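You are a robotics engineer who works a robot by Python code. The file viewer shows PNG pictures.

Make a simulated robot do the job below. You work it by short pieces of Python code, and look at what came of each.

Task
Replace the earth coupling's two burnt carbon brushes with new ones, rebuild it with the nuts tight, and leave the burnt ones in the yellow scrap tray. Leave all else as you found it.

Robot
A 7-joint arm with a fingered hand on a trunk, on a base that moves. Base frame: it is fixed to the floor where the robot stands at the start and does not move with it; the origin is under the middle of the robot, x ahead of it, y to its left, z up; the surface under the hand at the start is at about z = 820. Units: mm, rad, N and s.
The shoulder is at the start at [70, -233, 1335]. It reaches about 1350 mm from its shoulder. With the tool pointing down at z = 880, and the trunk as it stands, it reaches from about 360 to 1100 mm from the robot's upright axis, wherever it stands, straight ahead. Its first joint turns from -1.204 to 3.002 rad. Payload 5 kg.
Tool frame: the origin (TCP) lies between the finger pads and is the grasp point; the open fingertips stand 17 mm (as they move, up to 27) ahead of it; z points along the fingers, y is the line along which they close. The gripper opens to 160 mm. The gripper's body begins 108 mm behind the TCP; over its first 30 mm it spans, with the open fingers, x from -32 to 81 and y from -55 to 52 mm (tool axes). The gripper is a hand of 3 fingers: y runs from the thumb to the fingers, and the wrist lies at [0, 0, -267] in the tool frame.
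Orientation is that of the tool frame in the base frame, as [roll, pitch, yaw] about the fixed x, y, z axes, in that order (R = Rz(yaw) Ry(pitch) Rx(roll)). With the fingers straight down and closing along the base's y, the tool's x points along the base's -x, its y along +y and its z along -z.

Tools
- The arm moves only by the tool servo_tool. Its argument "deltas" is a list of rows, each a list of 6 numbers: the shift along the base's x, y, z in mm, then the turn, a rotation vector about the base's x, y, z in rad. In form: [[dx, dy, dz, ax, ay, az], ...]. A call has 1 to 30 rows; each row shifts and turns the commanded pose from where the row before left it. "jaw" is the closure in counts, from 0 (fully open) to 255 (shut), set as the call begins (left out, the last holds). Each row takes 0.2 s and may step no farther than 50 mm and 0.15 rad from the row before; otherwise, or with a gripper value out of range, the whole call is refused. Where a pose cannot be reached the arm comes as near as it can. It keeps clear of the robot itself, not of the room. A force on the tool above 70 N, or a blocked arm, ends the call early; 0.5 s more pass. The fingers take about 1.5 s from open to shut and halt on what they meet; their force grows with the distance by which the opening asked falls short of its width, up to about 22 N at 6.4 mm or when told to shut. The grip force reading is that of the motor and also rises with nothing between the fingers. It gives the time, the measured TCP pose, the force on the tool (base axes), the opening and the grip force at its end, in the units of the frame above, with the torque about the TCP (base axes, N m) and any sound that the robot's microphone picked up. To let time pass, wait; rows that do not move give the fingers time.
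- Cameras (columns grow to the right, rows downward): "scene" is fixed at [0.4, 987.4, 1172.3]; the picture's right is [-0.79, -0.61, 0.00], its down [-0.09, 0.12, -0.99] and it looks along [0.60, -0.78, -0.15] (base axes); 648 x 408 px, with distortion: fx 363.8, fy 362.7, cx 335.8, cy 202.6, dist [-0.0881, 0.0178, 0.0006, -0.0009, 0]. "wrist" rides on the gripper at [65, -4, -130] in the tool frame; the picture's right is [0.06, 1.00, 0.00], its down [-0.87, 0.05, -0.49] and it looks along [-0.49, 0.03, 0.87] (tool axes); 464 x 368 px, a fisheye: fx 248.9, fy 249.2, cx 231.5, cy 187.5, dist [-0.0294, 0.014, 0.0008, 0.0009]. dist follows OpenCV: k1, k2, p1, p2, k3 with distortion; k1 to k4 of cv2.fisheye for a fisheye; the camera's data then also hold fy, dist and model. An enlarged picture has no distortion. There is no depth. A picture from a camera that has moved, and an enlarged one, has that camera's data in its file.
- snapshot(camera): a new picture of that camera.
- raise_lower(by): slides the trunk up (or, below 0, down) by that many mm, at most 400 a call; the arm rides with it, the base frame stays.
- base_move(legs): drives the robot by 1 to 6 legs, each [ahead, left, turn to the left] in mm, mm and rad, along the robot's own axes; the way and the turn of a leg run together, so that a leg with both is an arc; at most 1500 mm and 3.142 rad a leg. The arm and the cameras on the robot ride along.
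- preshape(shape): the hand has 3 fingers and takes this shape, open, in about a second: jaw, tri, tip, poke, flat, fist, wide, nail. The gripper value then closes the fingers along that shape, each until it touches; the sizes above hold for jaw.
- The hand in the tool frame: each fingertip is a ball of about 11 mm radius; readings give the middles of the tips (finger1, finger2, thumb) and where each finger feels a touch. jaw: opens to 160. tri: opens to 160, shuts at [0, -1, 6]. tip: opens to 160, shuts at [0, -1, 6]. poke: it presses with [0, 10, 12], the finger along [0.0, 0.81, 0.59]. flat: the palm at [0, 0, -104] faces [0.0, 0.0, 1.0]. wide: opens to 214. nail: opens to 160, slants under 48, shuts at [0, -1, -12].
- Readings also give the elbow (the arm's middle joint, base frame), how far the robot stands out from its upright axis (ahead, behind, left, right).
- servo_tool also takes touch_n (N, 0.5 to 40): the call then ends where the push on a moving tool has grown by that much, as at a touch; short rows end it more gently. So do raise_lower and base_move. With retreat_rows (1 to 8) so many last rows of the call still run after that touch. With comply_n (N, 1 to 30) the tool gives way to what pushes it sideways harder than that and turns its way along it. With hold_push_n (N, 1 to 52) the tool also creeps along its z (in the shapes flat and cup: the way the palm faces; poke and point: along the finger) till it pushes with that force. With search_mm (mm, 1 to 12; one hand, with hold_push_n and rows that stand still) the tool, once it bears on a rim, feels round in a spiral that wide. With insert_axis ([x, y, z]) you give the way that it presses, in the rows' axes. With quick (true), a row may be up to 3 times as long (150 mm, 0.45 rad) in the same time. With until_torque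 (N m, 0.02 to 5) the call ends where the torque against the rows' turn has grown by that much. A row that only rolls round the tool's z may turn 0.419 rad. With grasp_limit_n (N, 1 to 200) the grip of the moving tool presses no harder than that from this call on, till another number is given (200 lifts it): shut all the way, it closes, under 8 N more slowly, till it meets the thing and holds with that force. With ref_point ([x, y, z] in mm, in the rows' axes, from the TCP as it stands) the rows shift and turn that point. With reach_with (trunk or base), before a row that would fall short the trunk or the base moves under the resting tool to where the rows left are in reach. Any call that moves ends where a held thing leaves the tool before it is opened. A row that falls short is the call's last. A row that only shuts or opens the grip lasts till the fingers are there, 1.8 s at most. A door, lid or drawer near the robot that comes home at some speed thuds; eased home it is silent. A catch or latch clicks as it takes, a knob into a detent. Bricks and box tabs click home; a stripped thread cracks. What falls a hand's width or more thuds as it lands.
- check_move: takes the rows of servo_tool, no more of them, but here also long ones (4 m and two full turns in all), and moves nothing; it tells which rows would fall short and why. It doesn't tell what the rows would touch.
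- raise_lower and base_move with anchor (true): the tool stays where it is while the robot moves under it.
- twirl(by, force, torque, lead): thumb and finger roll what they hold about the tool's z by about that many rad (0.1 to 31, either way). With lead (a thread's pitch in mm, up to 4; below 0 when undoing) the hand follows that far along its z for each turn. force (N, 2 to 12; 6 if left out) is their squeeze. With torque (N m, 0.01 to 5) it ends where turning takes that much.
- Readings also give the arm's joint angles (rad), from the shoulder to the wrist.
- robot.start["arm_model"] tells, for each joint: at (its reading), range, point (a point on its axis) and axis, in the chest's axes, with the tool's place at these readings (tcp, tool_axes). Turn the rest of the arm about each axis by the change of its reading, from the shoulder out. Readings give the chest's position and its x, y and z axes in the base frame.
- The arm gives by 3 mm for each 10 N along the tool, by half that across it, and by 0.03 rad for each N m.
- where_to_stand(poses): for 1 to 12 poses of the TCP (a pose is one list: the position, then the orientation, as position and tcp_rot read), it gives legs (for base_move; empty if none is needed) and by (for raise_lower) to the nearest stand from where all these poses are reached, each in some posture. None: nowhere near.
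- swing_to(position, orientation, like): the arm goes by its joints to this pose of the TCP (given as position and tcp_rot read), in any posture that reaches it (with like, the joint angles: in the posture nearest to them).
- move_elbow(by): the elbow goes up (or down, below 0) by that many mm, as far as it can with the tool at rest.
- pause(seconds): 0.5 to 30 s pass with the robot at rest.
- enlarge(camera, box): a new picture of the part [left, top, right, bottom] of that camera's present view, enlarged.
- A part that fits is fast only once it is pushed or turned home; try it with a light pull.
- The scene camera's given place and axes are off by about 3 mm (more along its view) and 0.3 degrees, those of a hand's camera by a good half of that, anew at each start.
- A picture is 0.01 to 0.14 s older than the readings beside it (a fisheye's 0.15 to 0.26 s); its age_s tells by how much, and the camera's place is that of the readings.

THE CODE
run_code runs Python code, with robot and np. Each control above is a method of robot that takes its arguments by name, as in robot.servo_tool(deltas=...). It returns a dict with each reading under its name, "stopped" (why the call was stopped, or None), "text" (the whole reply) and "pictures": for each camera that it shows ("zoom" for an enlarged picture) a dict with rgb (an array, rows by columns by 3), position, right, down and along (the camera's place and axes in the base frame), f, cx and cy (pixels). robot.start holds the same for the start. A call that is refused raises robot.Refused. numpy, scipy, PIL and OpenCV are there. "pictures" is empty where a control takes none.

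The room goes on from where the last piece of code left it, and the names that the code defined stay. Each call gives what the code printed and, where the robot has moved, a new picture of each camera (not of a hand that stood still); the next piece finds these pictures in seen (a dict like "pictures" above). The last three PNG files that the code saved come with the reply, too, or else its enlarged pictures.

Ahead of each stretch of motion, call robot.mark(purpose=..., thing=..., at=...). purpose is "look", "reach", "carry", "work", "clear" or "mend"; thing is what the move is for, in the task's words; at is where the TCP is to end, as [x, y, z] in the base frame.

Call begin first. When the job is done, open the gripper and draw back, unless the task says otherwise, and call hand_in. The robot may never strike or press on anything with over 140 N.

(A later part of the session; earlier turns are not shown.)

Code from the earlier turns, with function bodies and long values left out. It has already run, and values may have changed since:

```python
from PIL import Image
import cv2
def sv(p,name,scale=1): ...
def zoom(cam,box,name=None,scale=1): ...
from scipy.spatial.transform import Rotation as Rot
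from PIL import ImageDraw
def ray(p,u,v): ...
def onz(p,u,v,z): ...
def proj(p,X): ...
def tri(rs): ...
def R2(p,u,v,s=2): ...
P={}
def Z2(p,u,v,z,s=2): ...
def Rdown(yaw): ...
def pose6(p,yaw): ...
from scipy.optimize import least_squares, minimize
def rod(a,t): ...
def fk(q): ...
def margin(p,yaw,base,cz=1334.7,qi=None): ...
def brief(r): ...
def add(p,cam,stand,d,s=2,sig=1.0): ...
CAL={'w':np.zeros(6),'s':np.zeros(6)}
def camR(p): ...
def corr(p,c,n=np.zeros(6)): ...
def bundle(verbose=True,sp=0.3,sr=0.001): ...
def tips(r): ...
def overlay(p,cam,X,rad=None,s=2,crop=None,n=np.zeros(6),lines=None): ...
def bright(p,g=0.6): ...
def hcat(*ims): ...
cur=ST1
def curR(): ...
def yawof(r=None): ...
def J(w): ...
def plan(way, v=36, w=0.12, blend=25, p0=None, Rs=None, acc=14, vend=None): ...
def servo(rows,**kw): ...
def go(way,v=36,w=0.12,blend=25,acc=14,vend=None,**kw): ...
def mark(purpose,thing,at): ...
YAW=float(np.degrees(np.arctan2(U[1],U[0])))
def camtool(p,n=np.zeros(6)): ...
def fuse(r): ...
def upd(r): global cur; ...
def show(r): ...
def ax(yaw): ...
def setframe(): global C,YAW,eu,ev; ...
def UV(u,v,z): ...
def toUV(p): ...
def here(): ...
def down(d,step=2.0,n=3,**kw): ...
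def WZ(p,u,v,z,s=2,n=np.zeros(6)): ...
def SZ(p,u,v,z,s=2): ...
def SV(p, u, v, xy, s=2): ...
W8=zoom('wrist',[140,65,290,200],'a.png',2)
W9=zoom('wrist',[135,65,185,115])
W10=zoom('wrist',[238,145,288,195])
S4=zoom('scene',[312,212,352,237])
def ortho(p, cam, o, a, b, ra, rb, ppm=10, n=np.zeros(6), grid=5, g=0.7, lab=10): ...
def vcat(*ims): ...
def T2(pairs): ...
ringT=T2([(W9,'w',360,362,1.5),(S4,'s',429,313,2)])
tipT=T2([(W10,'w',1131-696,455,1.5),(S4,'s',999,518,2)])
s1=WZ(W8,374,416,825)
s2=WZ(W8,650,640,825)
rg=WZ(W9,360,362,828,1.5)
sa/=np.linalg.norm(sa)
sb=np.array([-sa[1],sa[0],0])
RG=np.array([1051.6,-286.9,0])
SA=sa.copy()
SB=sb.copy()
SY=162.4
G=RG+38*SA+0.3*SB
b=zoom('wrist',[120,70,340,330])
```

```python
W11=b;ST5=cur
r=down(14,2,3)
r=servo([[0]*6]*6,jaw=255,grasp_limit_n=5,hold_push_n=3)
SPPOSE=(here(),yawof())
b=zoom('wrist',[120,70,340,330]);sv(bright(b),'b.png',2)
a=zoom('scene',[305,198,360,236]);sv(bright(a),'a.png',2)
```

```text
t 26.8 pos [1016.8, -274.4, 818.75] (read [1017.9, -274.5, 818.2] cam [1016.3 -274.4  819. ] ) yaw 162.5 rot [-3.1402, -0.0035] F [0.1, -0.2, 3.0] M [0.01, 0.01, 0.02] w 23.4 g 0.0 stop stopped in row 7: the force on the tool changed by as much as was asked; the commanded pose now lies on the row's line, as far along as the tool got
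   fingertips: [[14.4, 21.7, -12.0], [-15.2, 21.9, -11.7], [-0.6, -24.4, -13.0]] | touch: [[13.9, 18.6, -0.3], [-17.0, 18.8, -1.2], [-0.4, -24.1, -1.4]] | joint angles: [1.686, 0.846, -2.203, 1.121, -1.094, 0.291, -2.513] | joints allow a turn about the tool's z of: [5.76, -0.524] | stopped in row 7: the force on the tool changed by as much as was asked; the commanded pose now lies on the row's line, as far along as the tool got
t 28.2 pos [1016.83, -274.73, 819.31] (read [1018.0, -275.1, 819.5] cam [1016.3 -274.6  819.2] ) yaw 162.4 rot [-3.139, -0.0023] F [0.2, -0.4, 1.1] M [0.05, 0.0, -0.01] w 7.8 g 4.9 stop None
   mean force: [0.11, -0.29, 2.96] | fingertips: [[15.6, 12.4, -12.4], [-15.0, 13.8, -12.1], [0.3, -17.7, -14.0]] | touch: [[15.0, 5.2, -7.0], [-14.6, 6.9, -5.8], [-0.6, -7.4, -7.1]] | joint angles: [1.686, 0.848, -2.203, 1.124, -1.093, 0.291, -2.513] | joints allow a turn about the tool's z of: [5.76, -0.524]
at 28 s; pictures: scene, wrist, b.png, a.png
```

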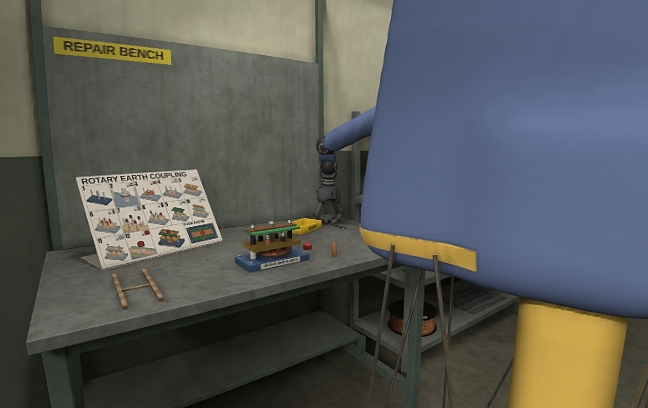

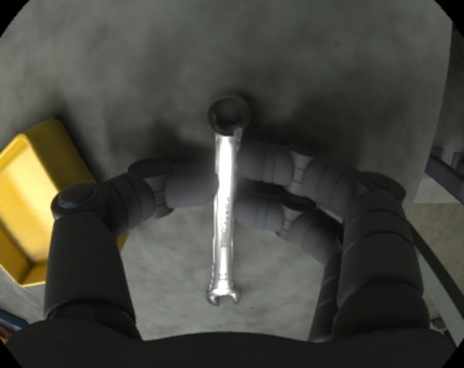

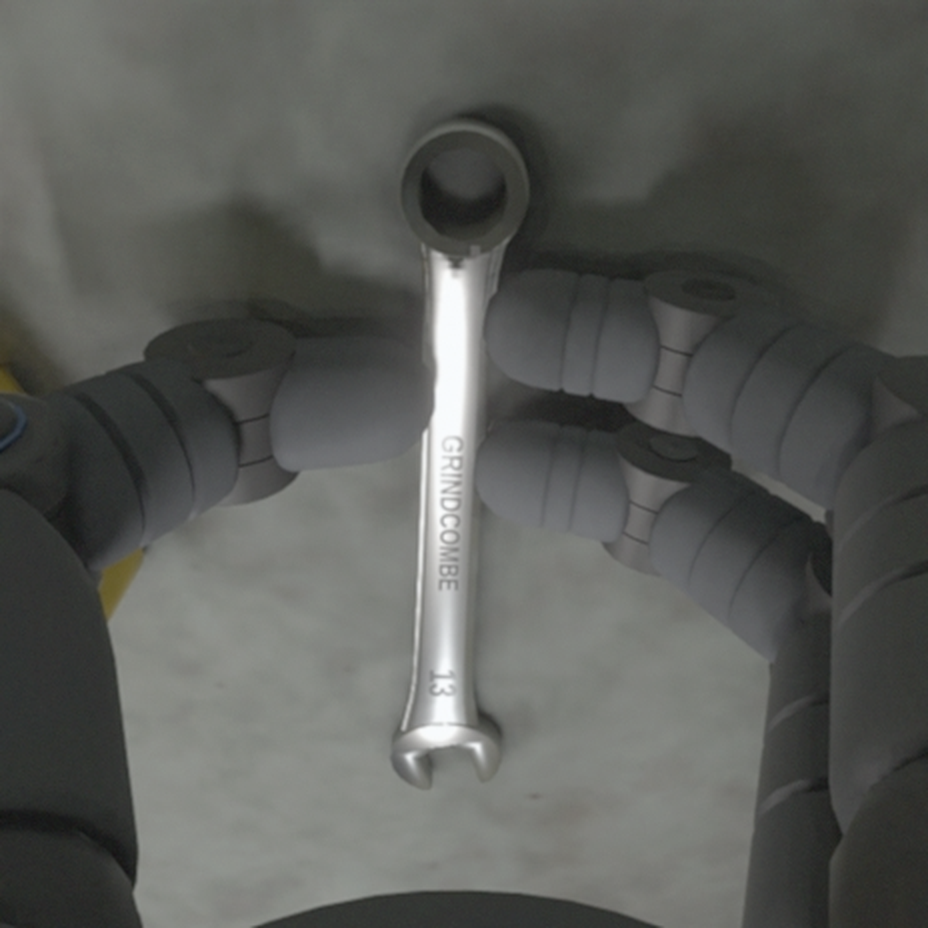

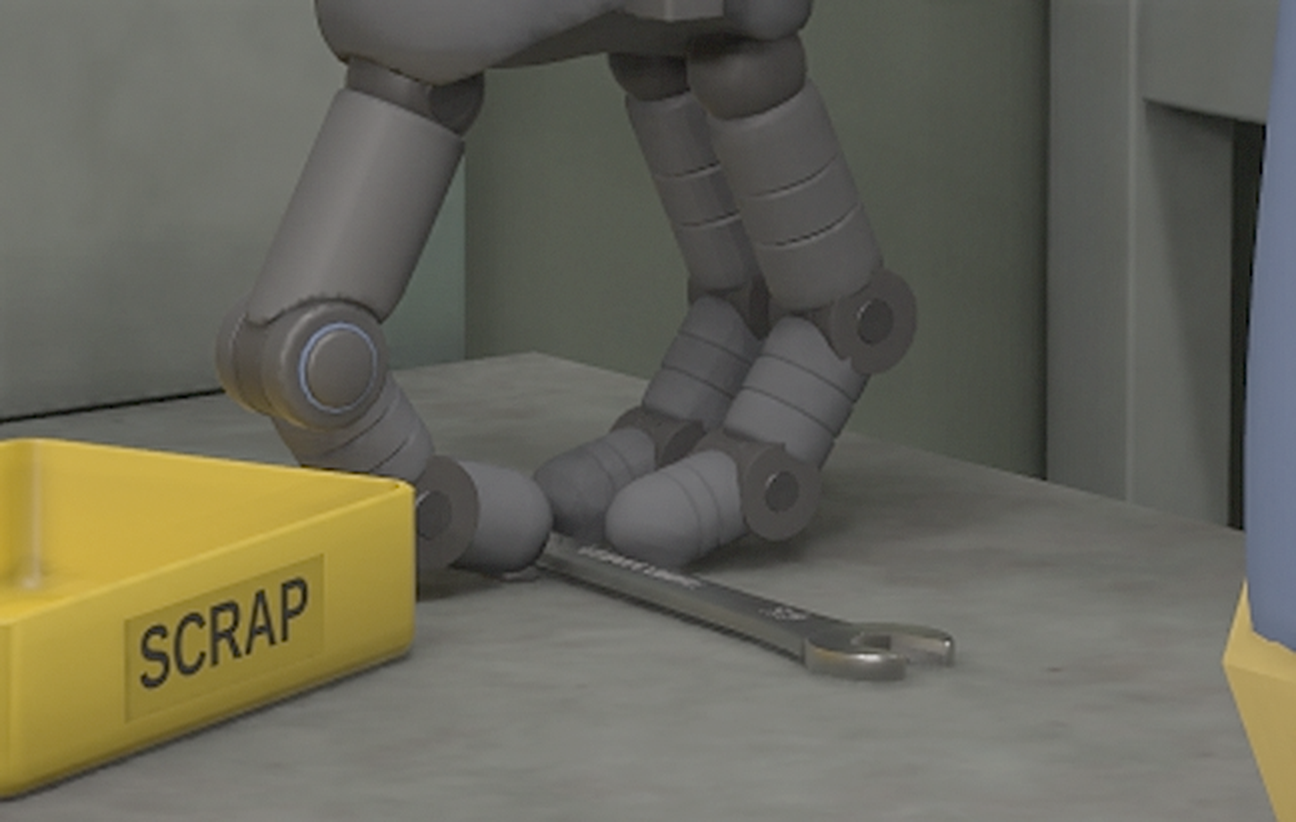

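```python
r=servo([[0]*6]*3,jaw=255,grasp_limit_n=200,hold_push_n=3)
mark('carry','spanner',here()+[0,0,24])
r=servo([[0,0,8,0,0,0]]*3)
b=zoom('wrist',[120,70,340,330]);sv(bright(b),'b.png',2)
a=zoom('scene',[305,198,360,236]);sv(bright(a),'a.png',2)
```

```text
t 29.0 pos [1016.8, -274.76, 819.5] (read [1018.0, -275.1, 819.7] cam [1016.3 -274.6  819.4] ) yaw 162.4 rot [-3.138, -0.0031] F [-0.3, -0.8, 2.5] M [0.03, 0.0, -0.04] w 7.4 g 5.4 stop None
   mean force: [0.06, -0.53, 2.58] | fingertips: [[15.0, 12.1, -11.9], [-15.0, 13.8, -12.1], [0.3, -17.7, -14.0]] | touch: [[15.5, 4.1, -7.4], [-14.7, 5.2, -6.7], [0.9, -7.6, -6.8]] | joint angles: [1.686, 0.848, -2.201, 1.124, -1.093, 0.291, -2.513] | joints allow a turn about the tool's z of: [5.76, -0.524]
t 30.0 pos [1016.59, -274.27, 842.07] (read [1017.5, -273.6, 842.2] cam [1016.2 -274.6  842. ] ) yaw 162.4 rot [-3.1356, -0.0065] F [-0.2, 0.6, -0.9] M [-0.01, -0.02, 0.02] w 5.3 g 4.9 stop None
   fingertips: [[15.0, 12.1, -11.9], [-15.4, 11.5, -12.2], [-0.4, -15.8, -12.7]] | touch: [[15.7, 3.9, -4.0], [-20.8, 5.1, -1.7], [-3.1, -7.6, -2.7]] | joint angles: [1.719, 0.859, -2.199, 1.143, -1.122, 0.29, -2.515] | joints allow a turn about the tool's z of: [5.76, -0.524]
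at 30 s; pictures: scene, wrist, b.png, a.png
```

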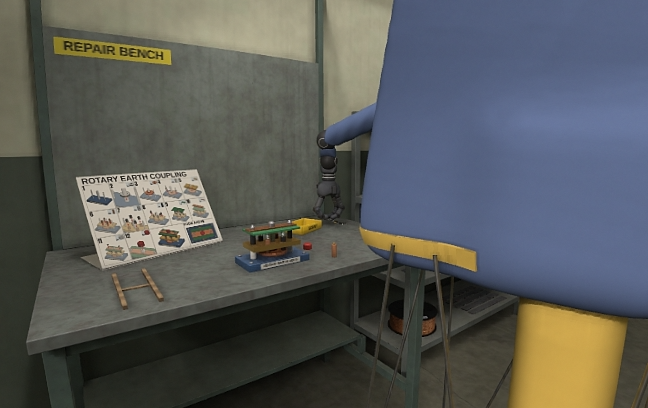

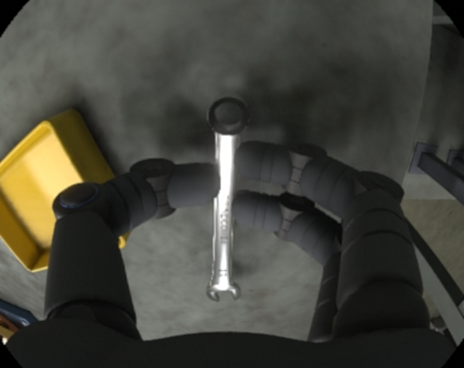

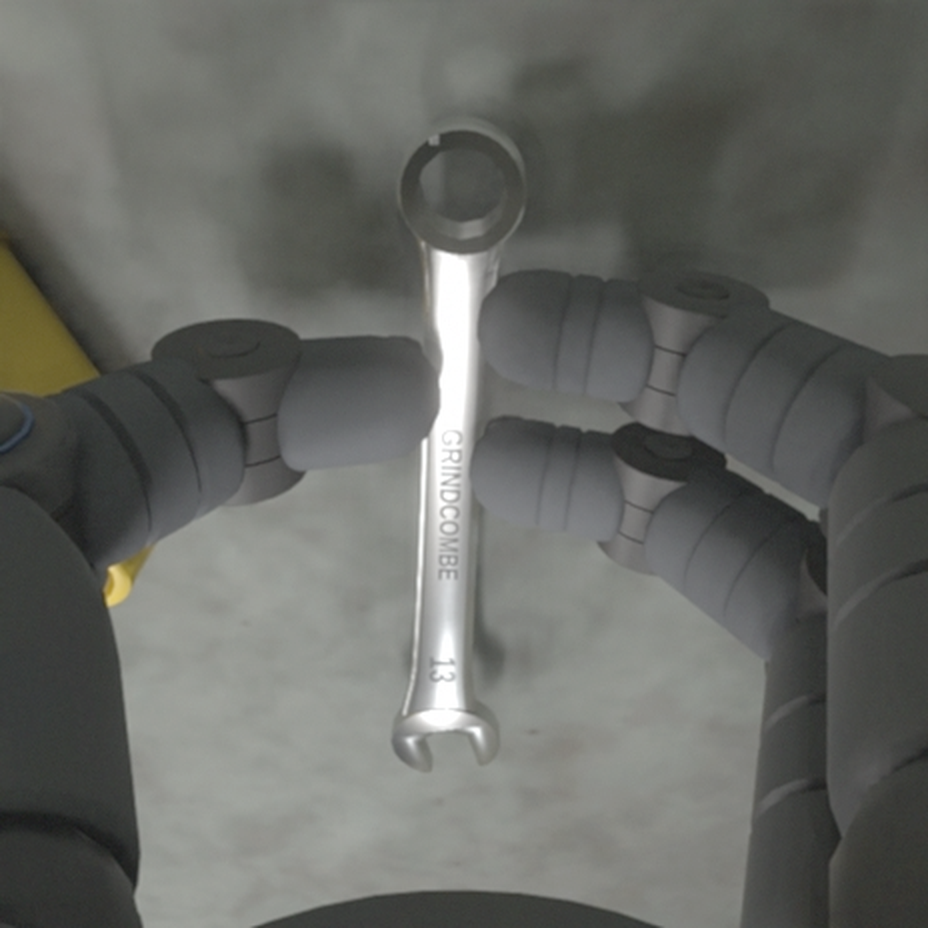

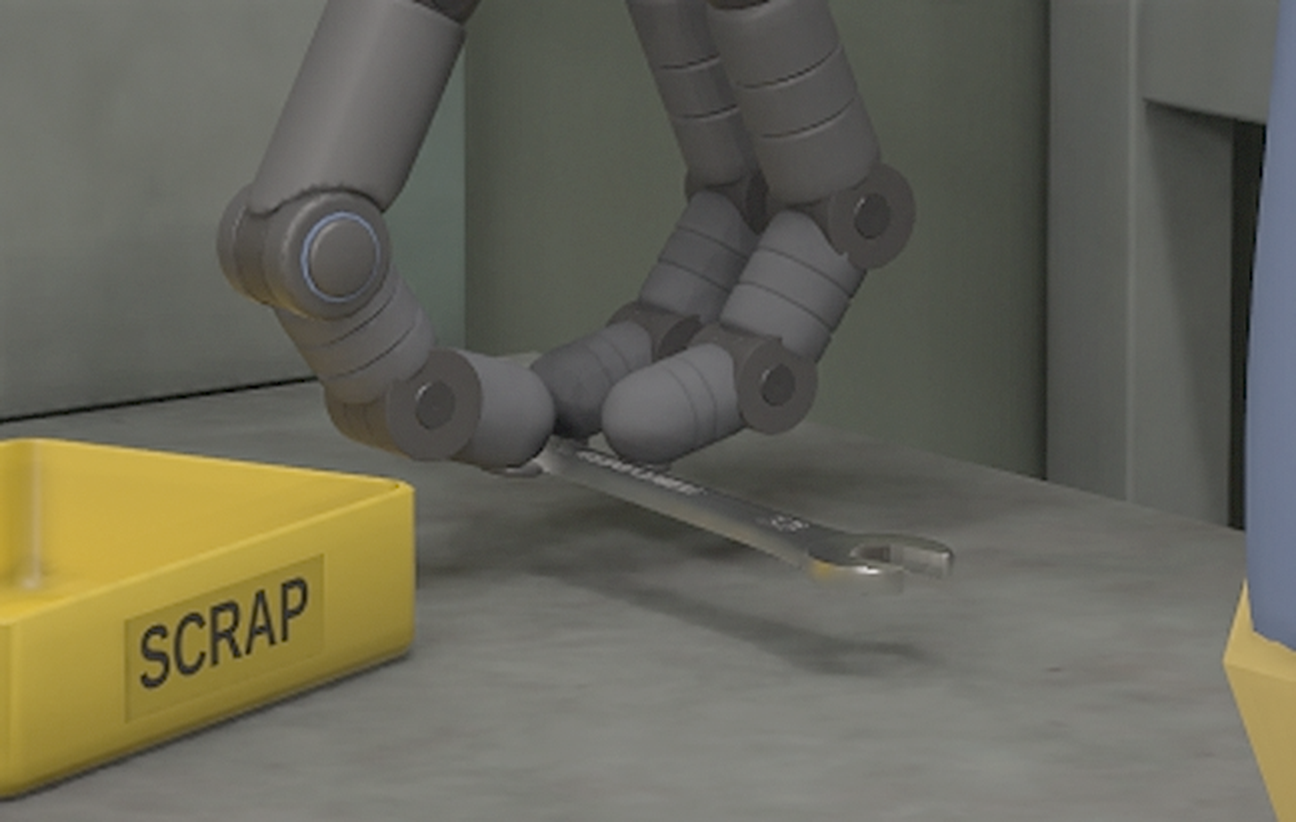

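```python
r=servo([[0]*6]*3,jaw=255,grasp_limit_n=20)
b=zoom('wrist',[120,70,340,330]);sv(bright(b),'b.png',1.5)
a=zoom('scene',[305,198,360,236]);sv(bright(a),'a.png',1.5)
```

```text
t 30.7 pos [1016.68, -274.47, 841.88] (read [1017.6, -273.8, 841.9] cam [1016.3 -274.8  841.9] ) yaw 162.4 rot [-3.1364, -0.0053] F [0.4, -0.1, -1.1] M [-0.04, -0.05, -0.01] w 5.3 g 5.1 stop None
   mean force: [-0.24, 0.04, -0.99] | fingertips: [[15.0, 12.1, -11.9], [-15.4, 11.5, -12.2], [-0.4, -15.8, -12.7]] | touch: [[15.5, 3.8, -3.5], [-21.0, 5.8, -2.3], [-2.9, -8.3, -3.7]] | joint angles: [1.719, 0.859, -2.199, 1.143, -1.122, 0.29, -2.515] | joints allow a turn about the tool's z of: [5.76, -0.524]
at 31 s; pictures: scene, wrist, b.png, a.png
```

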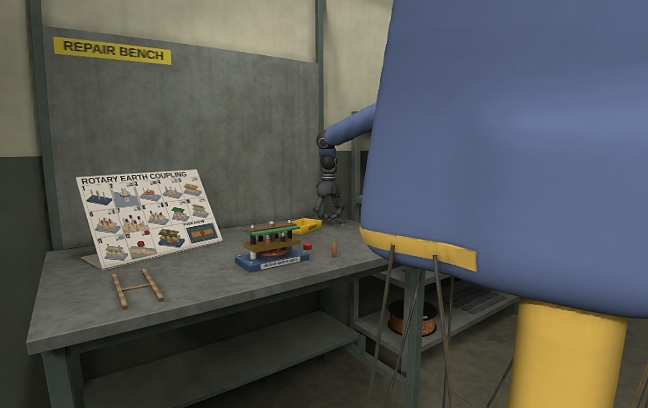

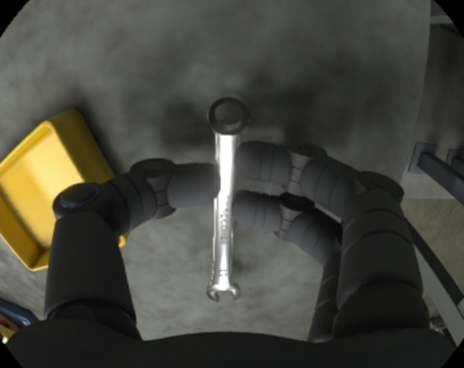

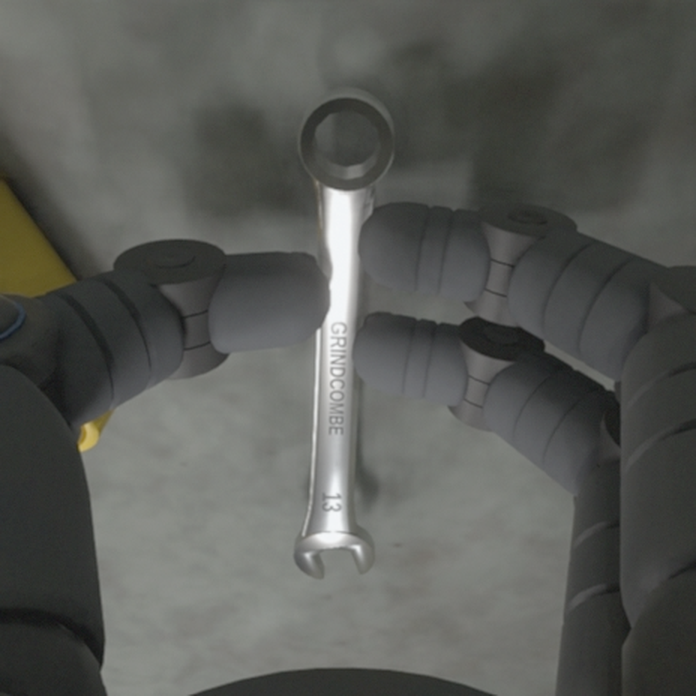

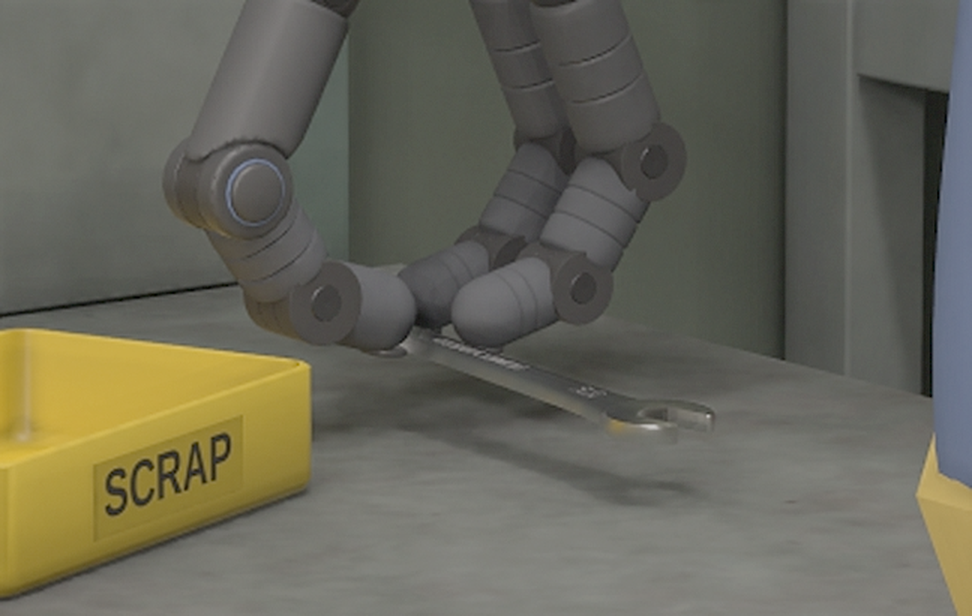

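```python
mark('mend','spanner',SPPOSE[0])
d=here()[2]-819.3
r=servo([[0,0,-8,0,0,0],[0,0,-6,0,0,0],[0,0,-4,0,0,0]]+[[0,0,-1.5,0,0,0]]*5,touch_n=3.5)
r=servo([[0]*6],jaw=J(12),grasp_limit_n=200)
r=servo([[0]*6]*5,jaw=255,hold_push_n=4)
b=zoom('wrist',[120,70,340,330]);sv(bright(b),'b.png',1.5)
a=zoom('scene',[305,198,360,236]);sv(bright(a),'a.png',1.5)
```

```text
t 32.8 pos [1016.93, -273.62, 820.38] (read [1017.5, -274.7, 820.3] cam [1016.7 -273.2  820.4] ) yaw 162.5 rot [-3.1381, -0.0018] F [-0.7, 0.3, 1.9] M [0.04, 0.03, 0.0] w 4.7 g 8.6 stop stopped in row 7: the force on the tool changed by as much as was asked; the commanded pose now lies on the row's line, as far along as the tool got
   fingertips: [[15.0, 12.1, -11.9], [-15.4, 11.5, -12.2], [-0.4, -15.8, -12.7]] | touch: [[19.6, 4.3, -2.6], [-17.3, 4.9, -2.8], [-3.3, -8.0, -2.9]] | joint angles: [1.688, 0.85, -2.197, 1.124, -1.1, 0.29, -2.515] | joints allow a turn about the tool's z of: [5.76, -0.524] | stopped in row 7: the force on the tool changed by as much as was asked; the commanded pose now lies on the row's line, as far along as the tool got
t 34.6 pos [1015.63, -274.75, 821.97] (read [1015.9, -274.4, 822.9] cam [1015.5 -274.9  821.6] ) yaw 162.4 rot [-3.1377, -0.004] F [-0.1, -0.4, -0.3] M [0.01, 0.02, 0.04] w 11.6 g 0.3 stop None
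   mean force: [-0.05, 0.11, 0.15] | fingertips: [[15.0, 16.3, -10.5], [-14.7, 15.8, -11.8], [-0.1, -18.0, -13.2]] | joint angles: [1.688, 0.852, -2.196, 1.127, -1.1, 0.288, -2.515] | joints allow a turn about the tool's z of: [5.76, -0.524]
t 36.8 pos [1016.78, -274.88, 822.35] (read [1016.1, -273.9, 822.8] cam [1017.1 -275.3  822.2] ) yaw 162.5 rot [-3.1361, -0.0013] F [0.0, 1.1, 3.3] M [0.07, 0.09, 0.02] w 3.9 g 22.0 stop None
   mean force: [0.5, -0.16, 4.31] | fingertips: [[15.0, 13.2, -10.2], [-15.0, 12.9, -10.8], [0.6, -14.8, -13.3]] | touch: [[17.2, 5.6, -2.4], [-18.8, 6.6, -2.0], [-3.5, -6.2, -2.1]] | joint angles: [1.686, 0.85, -2.196, 1.122, -1.101, 0.291, -2.517] | joints allow a turn about the tool's z of: [5.76, -0.524]
at 37 s; pictures: scene, wrist, b.png, a.png
```

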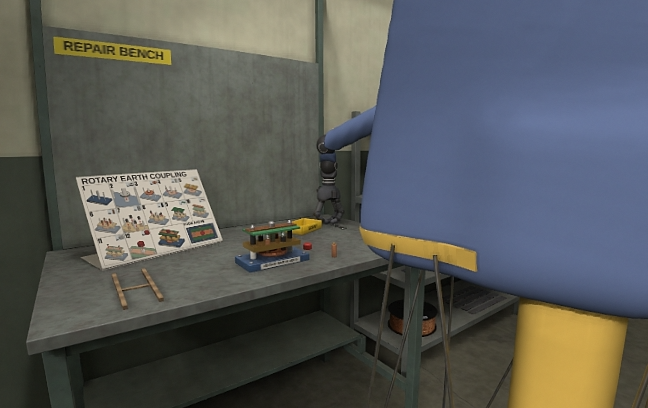

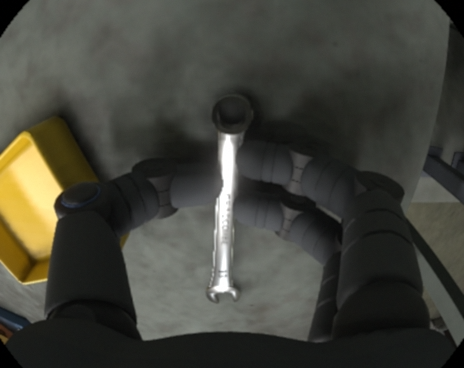

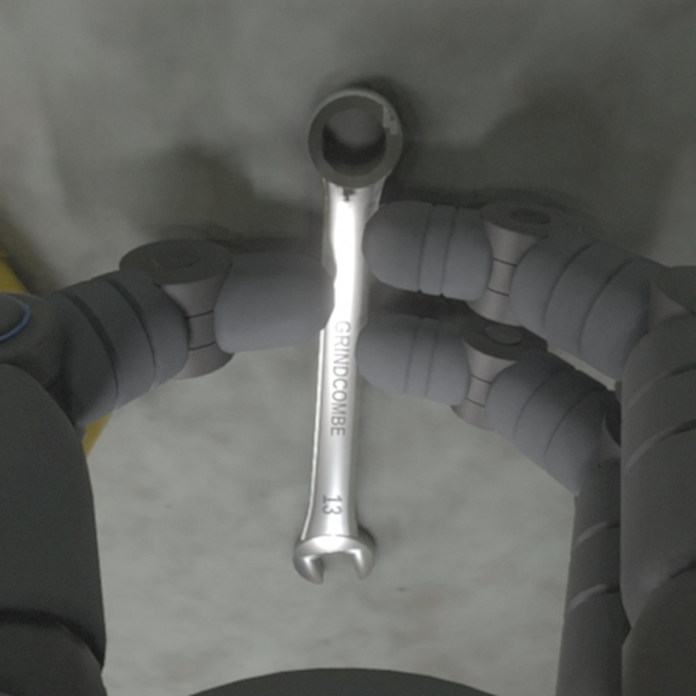

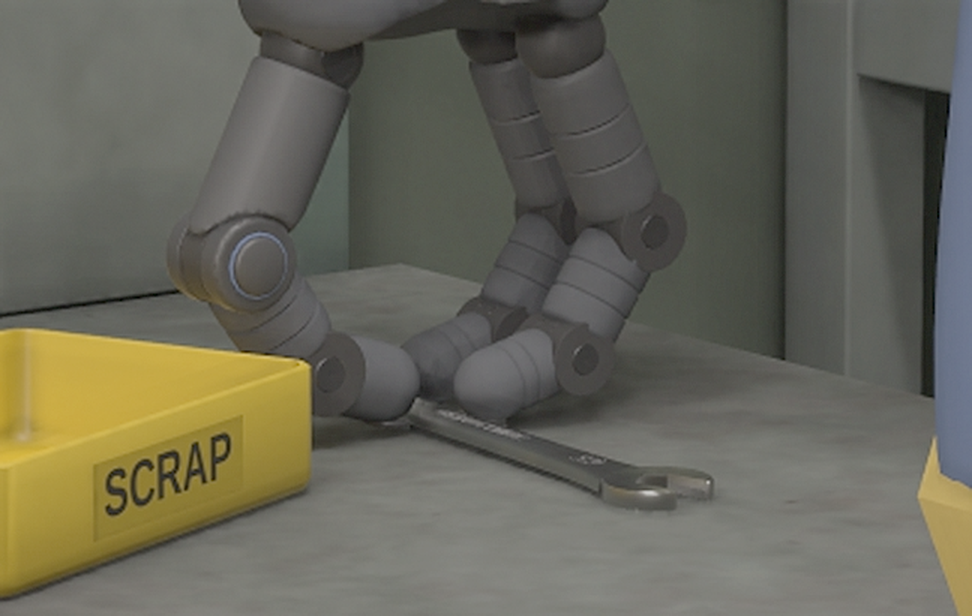

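```python
SPPOSE=(here(),yawof())
mark('carry','spanner',here()+[0,0,24])
r=servo([[0,0,6,0,0,0],[0,0,8,0,0,0],[0,0,10,0,0,0]])
b=zoom('wrist',[120,70,340,330]);sv(bright(b),'b.png',2)
a=zoom('scene',[305,198,360,236]);sv(bright(a),'a.png',2)
```

```text
t 37.9 pos [1015.5, -275.13, 843.97] (read [1016.5, -274.4, 844.1] cam [1015.1 -275.4  843.9] ) yaw 162.5 rot [-3.138, -0.0057] F [0.3, 0.3, -0.5] M [-0.03, -0.02, 0.02] w 2.3 g 21.8 stop None
   fingertips: [[15.2, 12.1, -11.3], [-15.0, 13.0, -12.2], [-0.4, -15.3, -11.6]] | touch: [[15.0, 4.7, -3.4], [-21.0, 6.5, -2.1], [-4.0, -7.3, -1.2]] | joint angles: [1.721, 0.862, -2.194, 1.147, -1.129, 0.286, -2.517] | joints allow a turn about the tool's z of: [5.76, -0.524]
at 38 s; pictures: scene, wrist, b.png, a.png
```

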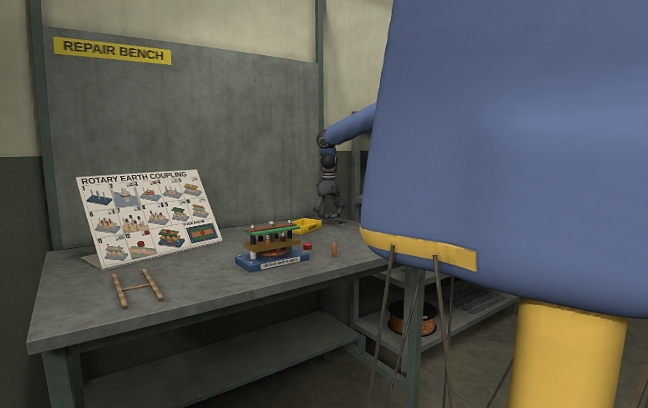

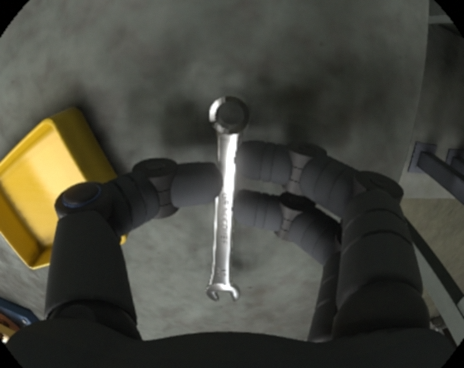

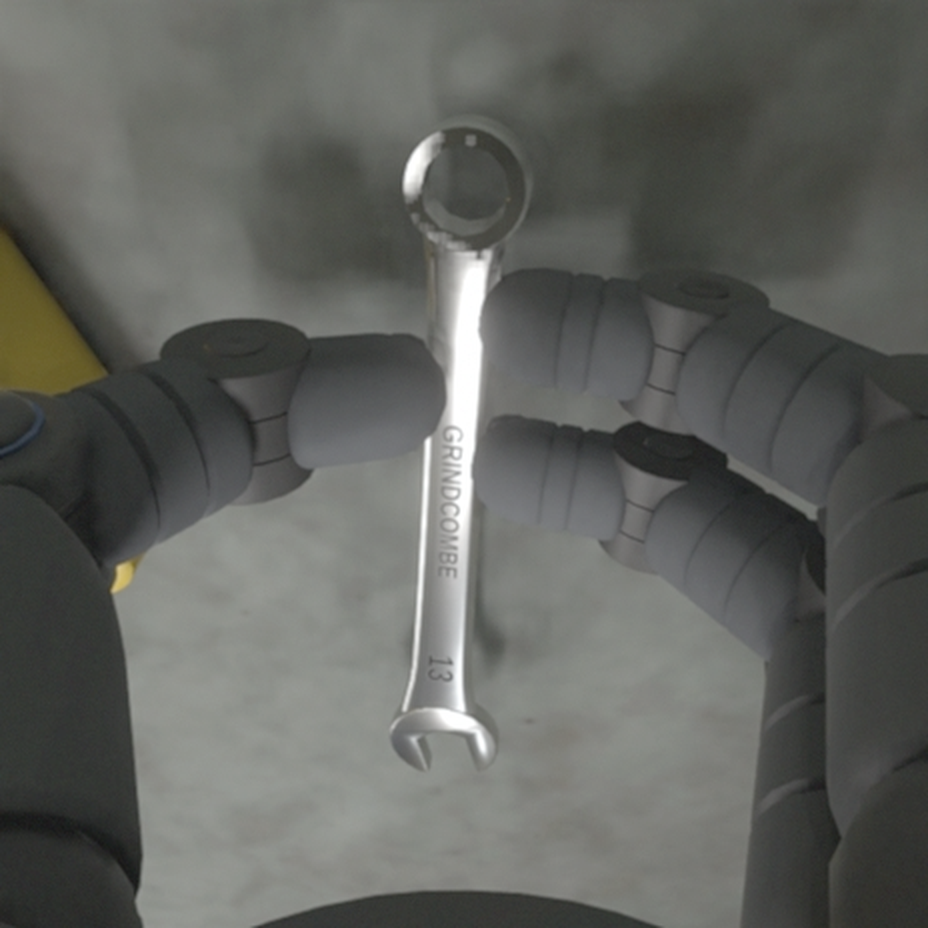

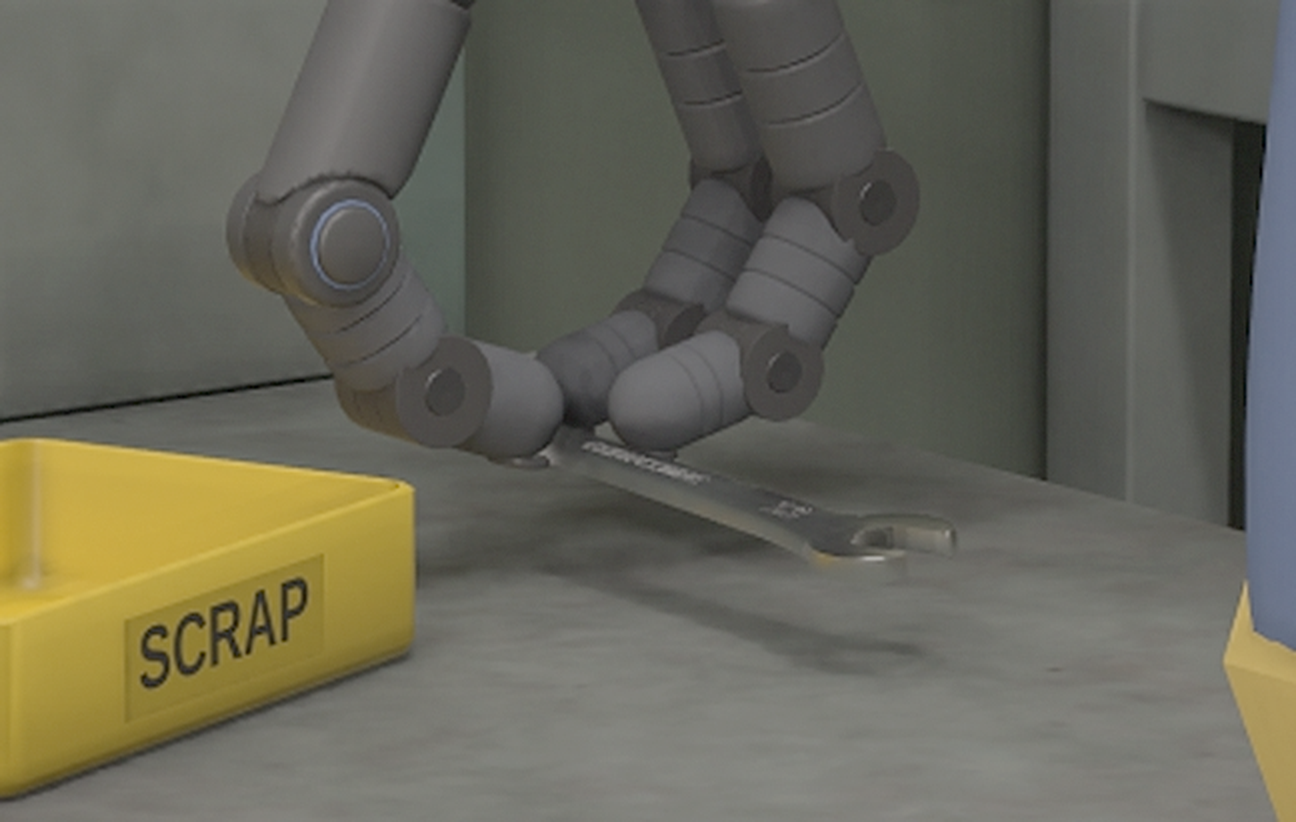

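```python
def dirv(a): return np.array([np.cos(np.radians(a)),np.sin(np.radians(a)),0])
NR=np.r_[P['studR'][:2],0];NL=np.r_[P['studL'][:2],0]
MA=YAW+90   # way the jaw points
y1=MA-15
T=NR-113*dirv(y1)-2.5*dirv(y1+90)-32*dirv(MA)+[0,0,942]
print(T)
way=[(here()+[0,20,100],160),(T+[25,-60,10],y1),(T,y1)]
rows=plan(way,v=30,blend=60,acc=10);print(robot.check_move(deltas=rows)['text'])
mark('carry','spanner',T)
r=servo(rows)
b=zoom('wrist',[190,265,270,345]);sv(bright(b),'b.png',2)
a=zoom('scene',[262,205,312,238]);sv(bright(a),'a.png',2)
```

```text
[922.21 132.74 942.  ]
every row is in reach
fingertips at the last pose, as now bent (base frame): [[931.0, 115.0, 953.0], [904.0, 130.0, 954.0], [932.0, 146.0, 954.0]]
t 42.3 pos [923.0, 133.04, 942.41] (read [923.8, 133.8, 942.0] cam [922.7 132.7 942.6] ) yaw 149.3 rot [3.1385, 0.0014] F [0.2, 0.8, 0.2] M [-0.03, -0.02, -0.03] w 1.9 g 22.5 stop None
   fingertips: [[15.2, 12.1, -11.3], [-14.7, 13.6, -10.5], [-0.4, -15.3, -11.6]] | touch: [[15.1, 4.8, -2.8], [-20.5, 6.2, -2.0], [-3.0, -7.2, -0.9]] | joint angles: [1.841, 0.649, -2.035, 1.782, -1.241, 0.147, -1.501] | joints allow a turn about the tool's z of: [4.538, -1.571]
at 42 s; pictures: scene, wrist, b.png, a.png
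```

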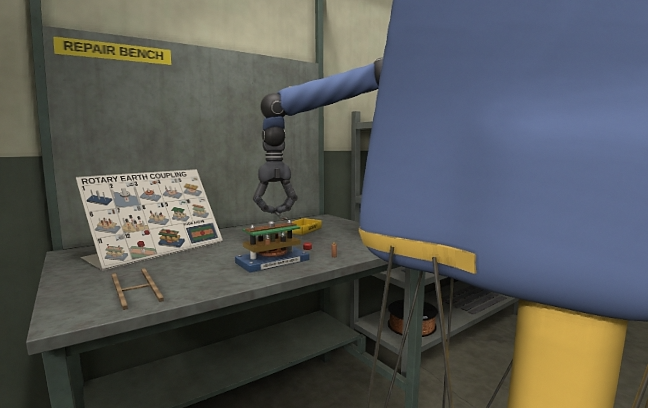

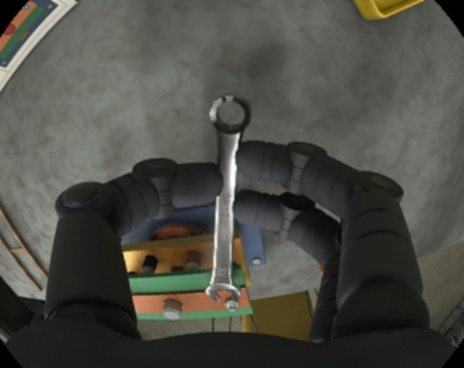

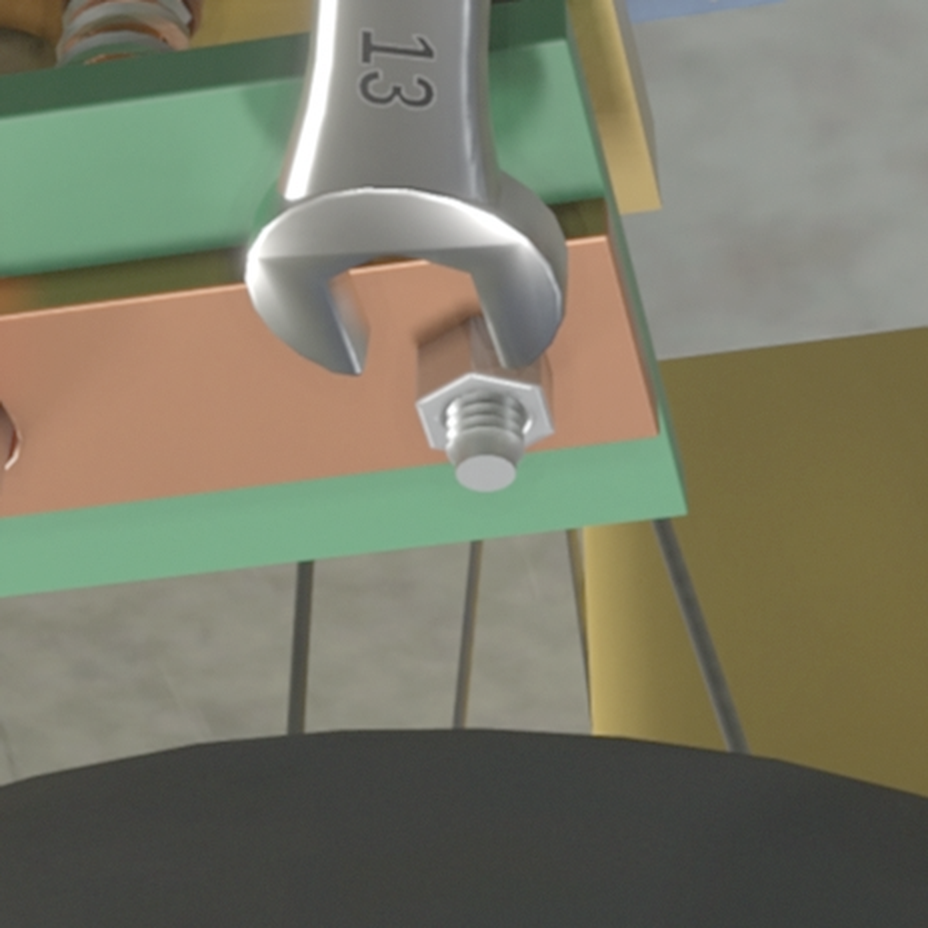

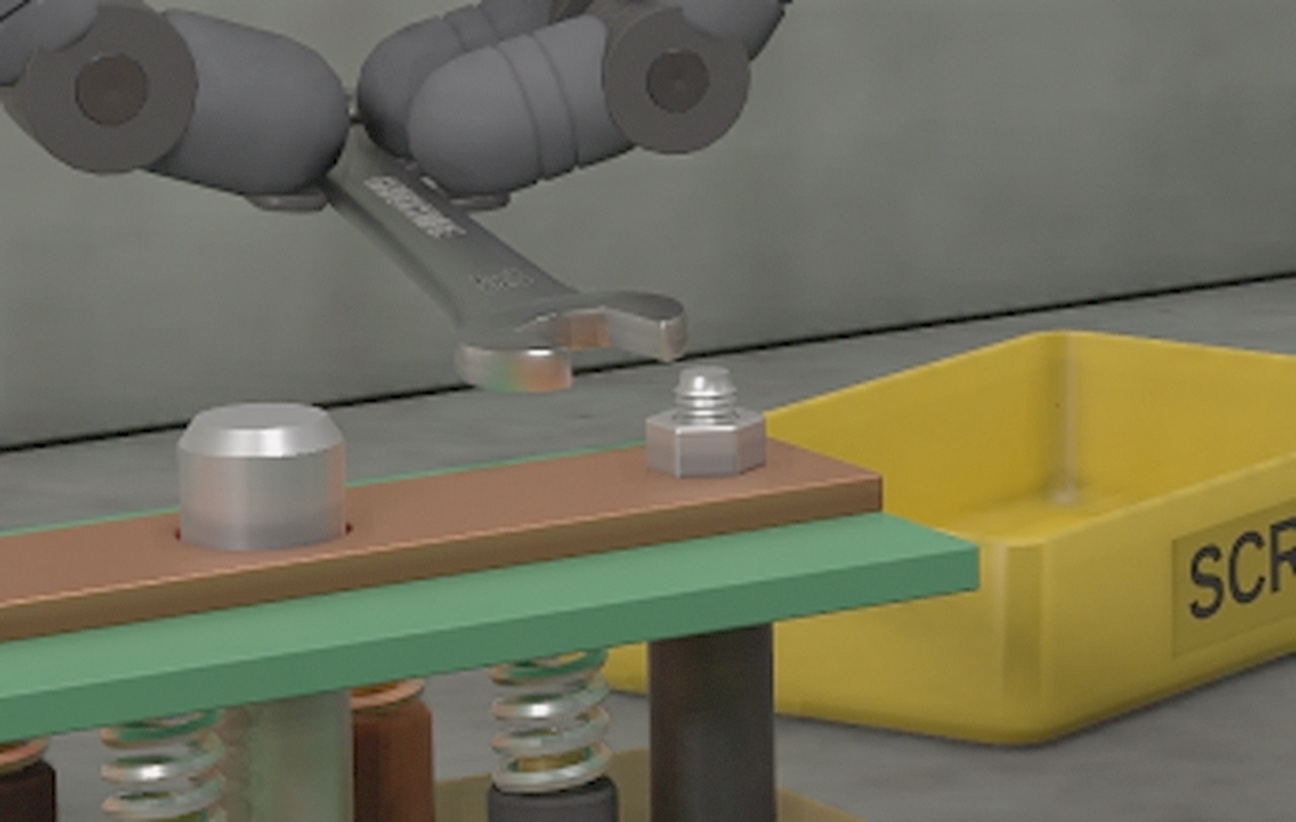

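```python
def loc(items,sp=0.8,sr=0.002,verbose=True):
    # items: list of (pic, {name or point:(u,v)}, scale) from one stand -> small pose correction
    sc=np.array([sp]*3+[sr]*3)
    def res(x):
        out=list(x)
        for p,d,s in items:
            q=corr(p,CAL['w'],x*sc)
            for k,(u,v) in d.items():
                out+=list((proj(q,P[k])[0]-[(u+.5)/s-.5,(v+.5)/s-.5])/max(0.7,p['f']/1000))
        return np.array(out)
    s=least_squares(res,np.zeros(6),loss='soft_l1',f_scale=2)
    if verbose: print('loc',s.x*sc*[1,1,1,1e3,1e3,1e3],'res',np.round(s.fun[6:],1))
    return s.x*sc
def WS(pw,uvw,ps,uvs,n=np.zeros(6),sw=2,ss=2):
    return tri([ray(corr(pw,CAL['w'],n),(uvw[0]+.5)/sw-.5,(uvw[1]+.5)/sw-.5),ray(corr(ps,CAL['s']),(uvs[0]+.5)/ss-.5,(uvs[1]+.5)/ss-.5)])
ST6=cur;W12=b;S5=a
n=loc([(b,{'studR':(485,473),'cuBR':(606,236),'cuFR':(659,434),'greenBR':(568,39),'greenFR':(686,513)},2)])
print('scene check',proj(corr(a,CAL['s']),np.array([P['studR'],P['cuFR'],P['greenFR']]))*2+.5)
TL,e1=WS(b,(359,373),a,(570,354),n);TR,e2=WS(b,(508,367),a,(668,319),n);KR,e3=WS(b,(469,272),a,(609,313),n)
print(toUV(TL),e1,toUV(TR),e2,toUV(KR),e3,np.linalg.norm(TL-TR))
print(SV(a,570,386,TL),SV(a,668,358,TR),SV(a,609,345,KR))
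print(camtool(b,n)[0])
c=zoom('wrist',[190,80,270,160]);sv(bright(c),'c.png',1.5)
```

```text
loc [-1.05  0.45  0.35  0.4   0.54  2.1 ] res [ 1.1 -1.1 -0.6  0.7  0.1 -0.  -2.   1.   1.3 -0.3]
scene check [[706.86 371.24]
 [882.88 472.97]
 [979.29 543.5 ]]
[-53.01  18.63 944.53] [0.24, 0.24] [-68.01  20.17 947.06] [0.13, 0.13] [-66.79  33.18 945.99] [0.31, 0.31] 15.293697706295655
[ -0.32 940.31] [ -0.22 941.9 ] [ -0.38 941.66]
[921.47 133.09 942.98]
at 42 s; pictures: c.png
```

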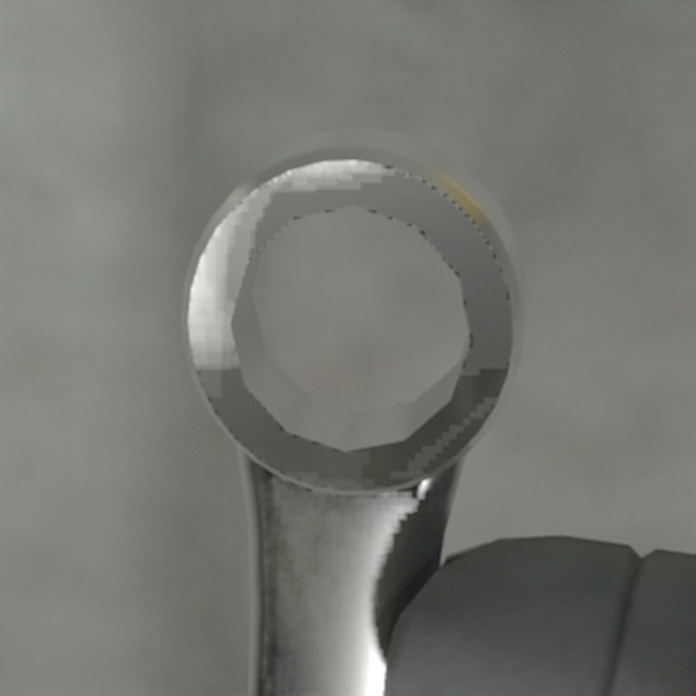

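```python
# spanner model in its jaw frame: origin = nut centre when seated, top face of the head at z=0, x out of the jaw
ja=np.radians(15);Rj=np.array([[np.cos(ja),np.sin(ja)],[-np.sin(ja),np.cos(ja)]]);m0=np.array([151.0,2.6])
rj=Rj@(np.array([0,0])-m0)
SM={'ring':np.r_[rj,2.5],'tipL':np.array([10.2,-7.4,0]),'tipR':np.array([10.2,7.4,0]),'thL':np.array([-3.9,-6.95,0]),'thR':np.array([-3.9,6.95,0])}
print(SM['ring'])
def fitsp(obs,x0):
    def res(x):
        R=Rot.from_rotvec(x[3:]).as_matrix();out=[]
        for p,cam,n_,d,s in obs:
            q=corr(p,CAL[cam],n_)
            for k,(u,v) in d.items(): out+=list((proj(q,R@SM[k]+x[:3])[0]-[(u+.5)/s-.5,(v+.5)/s-.5])/max(.7,p['f']/1000)*(1 if cam=='w' else 3))
        return np.array(out)
    s=least_squares(res,x0);print('res',np.round(s.fun,1));return s.x[:3],Rot.from_rotvec(s.x[3:])
Z6=np.zeros(6)
mp,mR=fitsp([(W12,'w',n,{'tipL':(359,373),'tipR':(508,367),'thL':(329,283),'thR':(469,272)},2),(c,'w',n,{'ring':(351,328)},1.5),(S5,'s',Z6,{'tipL':(570,354),'tipR':(668,319),'thR':(609,313)},2)],np.r_[UV(-60,30,945),0,0,np.radians(168)])
print(toUV(mp),mR.as_euler('xyz',degrees=True))
M=mR.as_matrix()
hcat(ortho(W12,'w',mp,M[:,0],M[:,1],(-30,15),(-18,18),15,n),ortho(S5,'s',mp,M[:,0],M[:,1],(-30,15),(-18,18),15)).save('a.png')
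```

```text
[-146.53   36.57    2.5 ]
res [-1.3  1.1 -0.5  0.7 -1.2 -2.4  1.5 -1.  -0.2  0.5  0.1 -2.4  1.2  1.3
  2.  -1. ]
[-60.51  29.45 945.64] [  5.35  -1.93 164.41]
at 42 s; pictures: a.png
```

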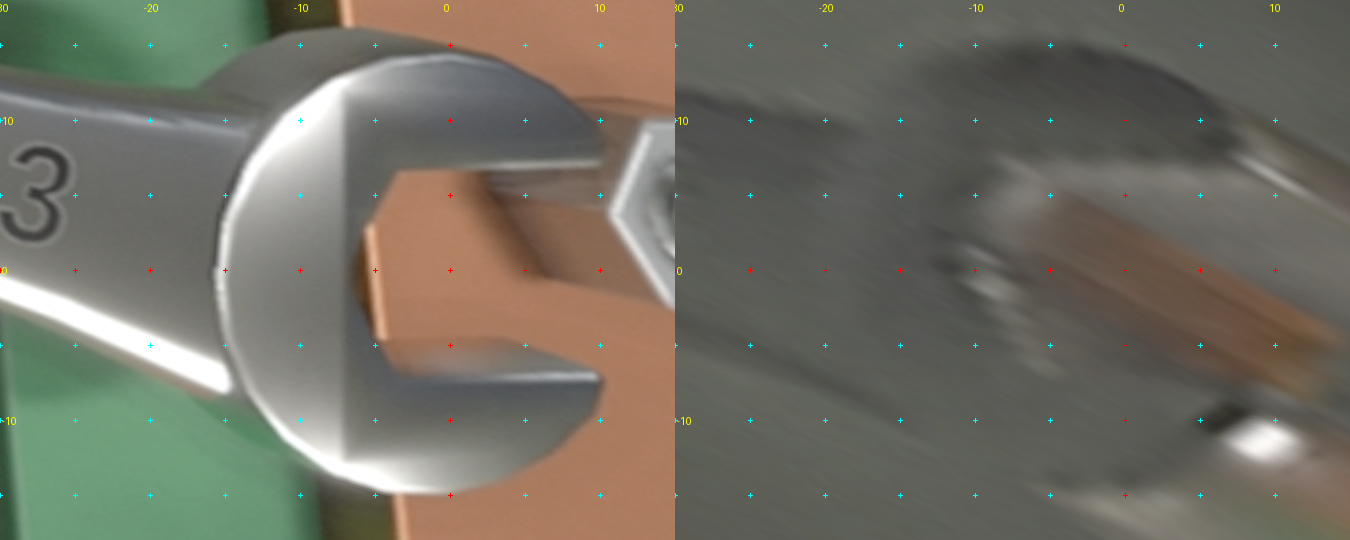

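```python
mRe=Rot.from_euler('xyz',[7.3,-2.2,165.4],degrees=True)
tp,tR=camtool(W12,n)
SPt=tR.inv().apply(mp-tp);SPR=tR.inv()*mRe;print(SPt,SPR.as_euler('xyz',degrees=True))
def sp_target(m,az):
    Rt=Rot.from_euler('z',az,degrees=True)*SPR.inv();return np.array(m)-Rt.apply(SPt),Rt
def setcur(p,n):
    t,R=camtool(p,n);cur['position']=t.tolist();cur['tcp_rot']=R.as_euler('xyz').tolist()
setcur(W12,n)
T,RT=sp_target(UV(-62.0+0.3,19.5,938.2),165.4)
mark('carry','spanner',T)
r=go([(T,RT)],v=6,w=0.05,acc=4)
b=zoom('wrist',[190,265,270,345]);sv(bright(b),'b.png',2)
a=zoom('scene',[262,205,312,238]);sv(bright(a),'a.png',2)
```

```text
[-115.06    1.45   -2.44] [-172.8     2.06  164.06]
t 43.5 pos [912.68, 135.27, 935.56] (read [912.8, 135.2, 934.8] cam [912.6 135.3 935.9] ) yaw 149.4 rot [-3.0089, 0.0011] F [-0.8, 0.5, -0.5] M [0.01, -0.04, -0.03] w 1.9 g 21.6 stop None
   fingertips: [[15.2, 12.1, -11.3], [-14.7, 13.6, -10.5], [-0.4, -15.3, -11.6]] | touch: [[14.8, 4.8, -3.0], [-21.3, 6.5, -1.8], [-3.3, -7.4, -1.2]] | joint angles: [1.815, 0.75, -2.005, 1.864, -1.134, 0.084, -1.506] | joints allow a turn about the tool's z of: [4.538, -1.571]
at 43 s; pictures: scene, wrist, b.png, a.png
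```

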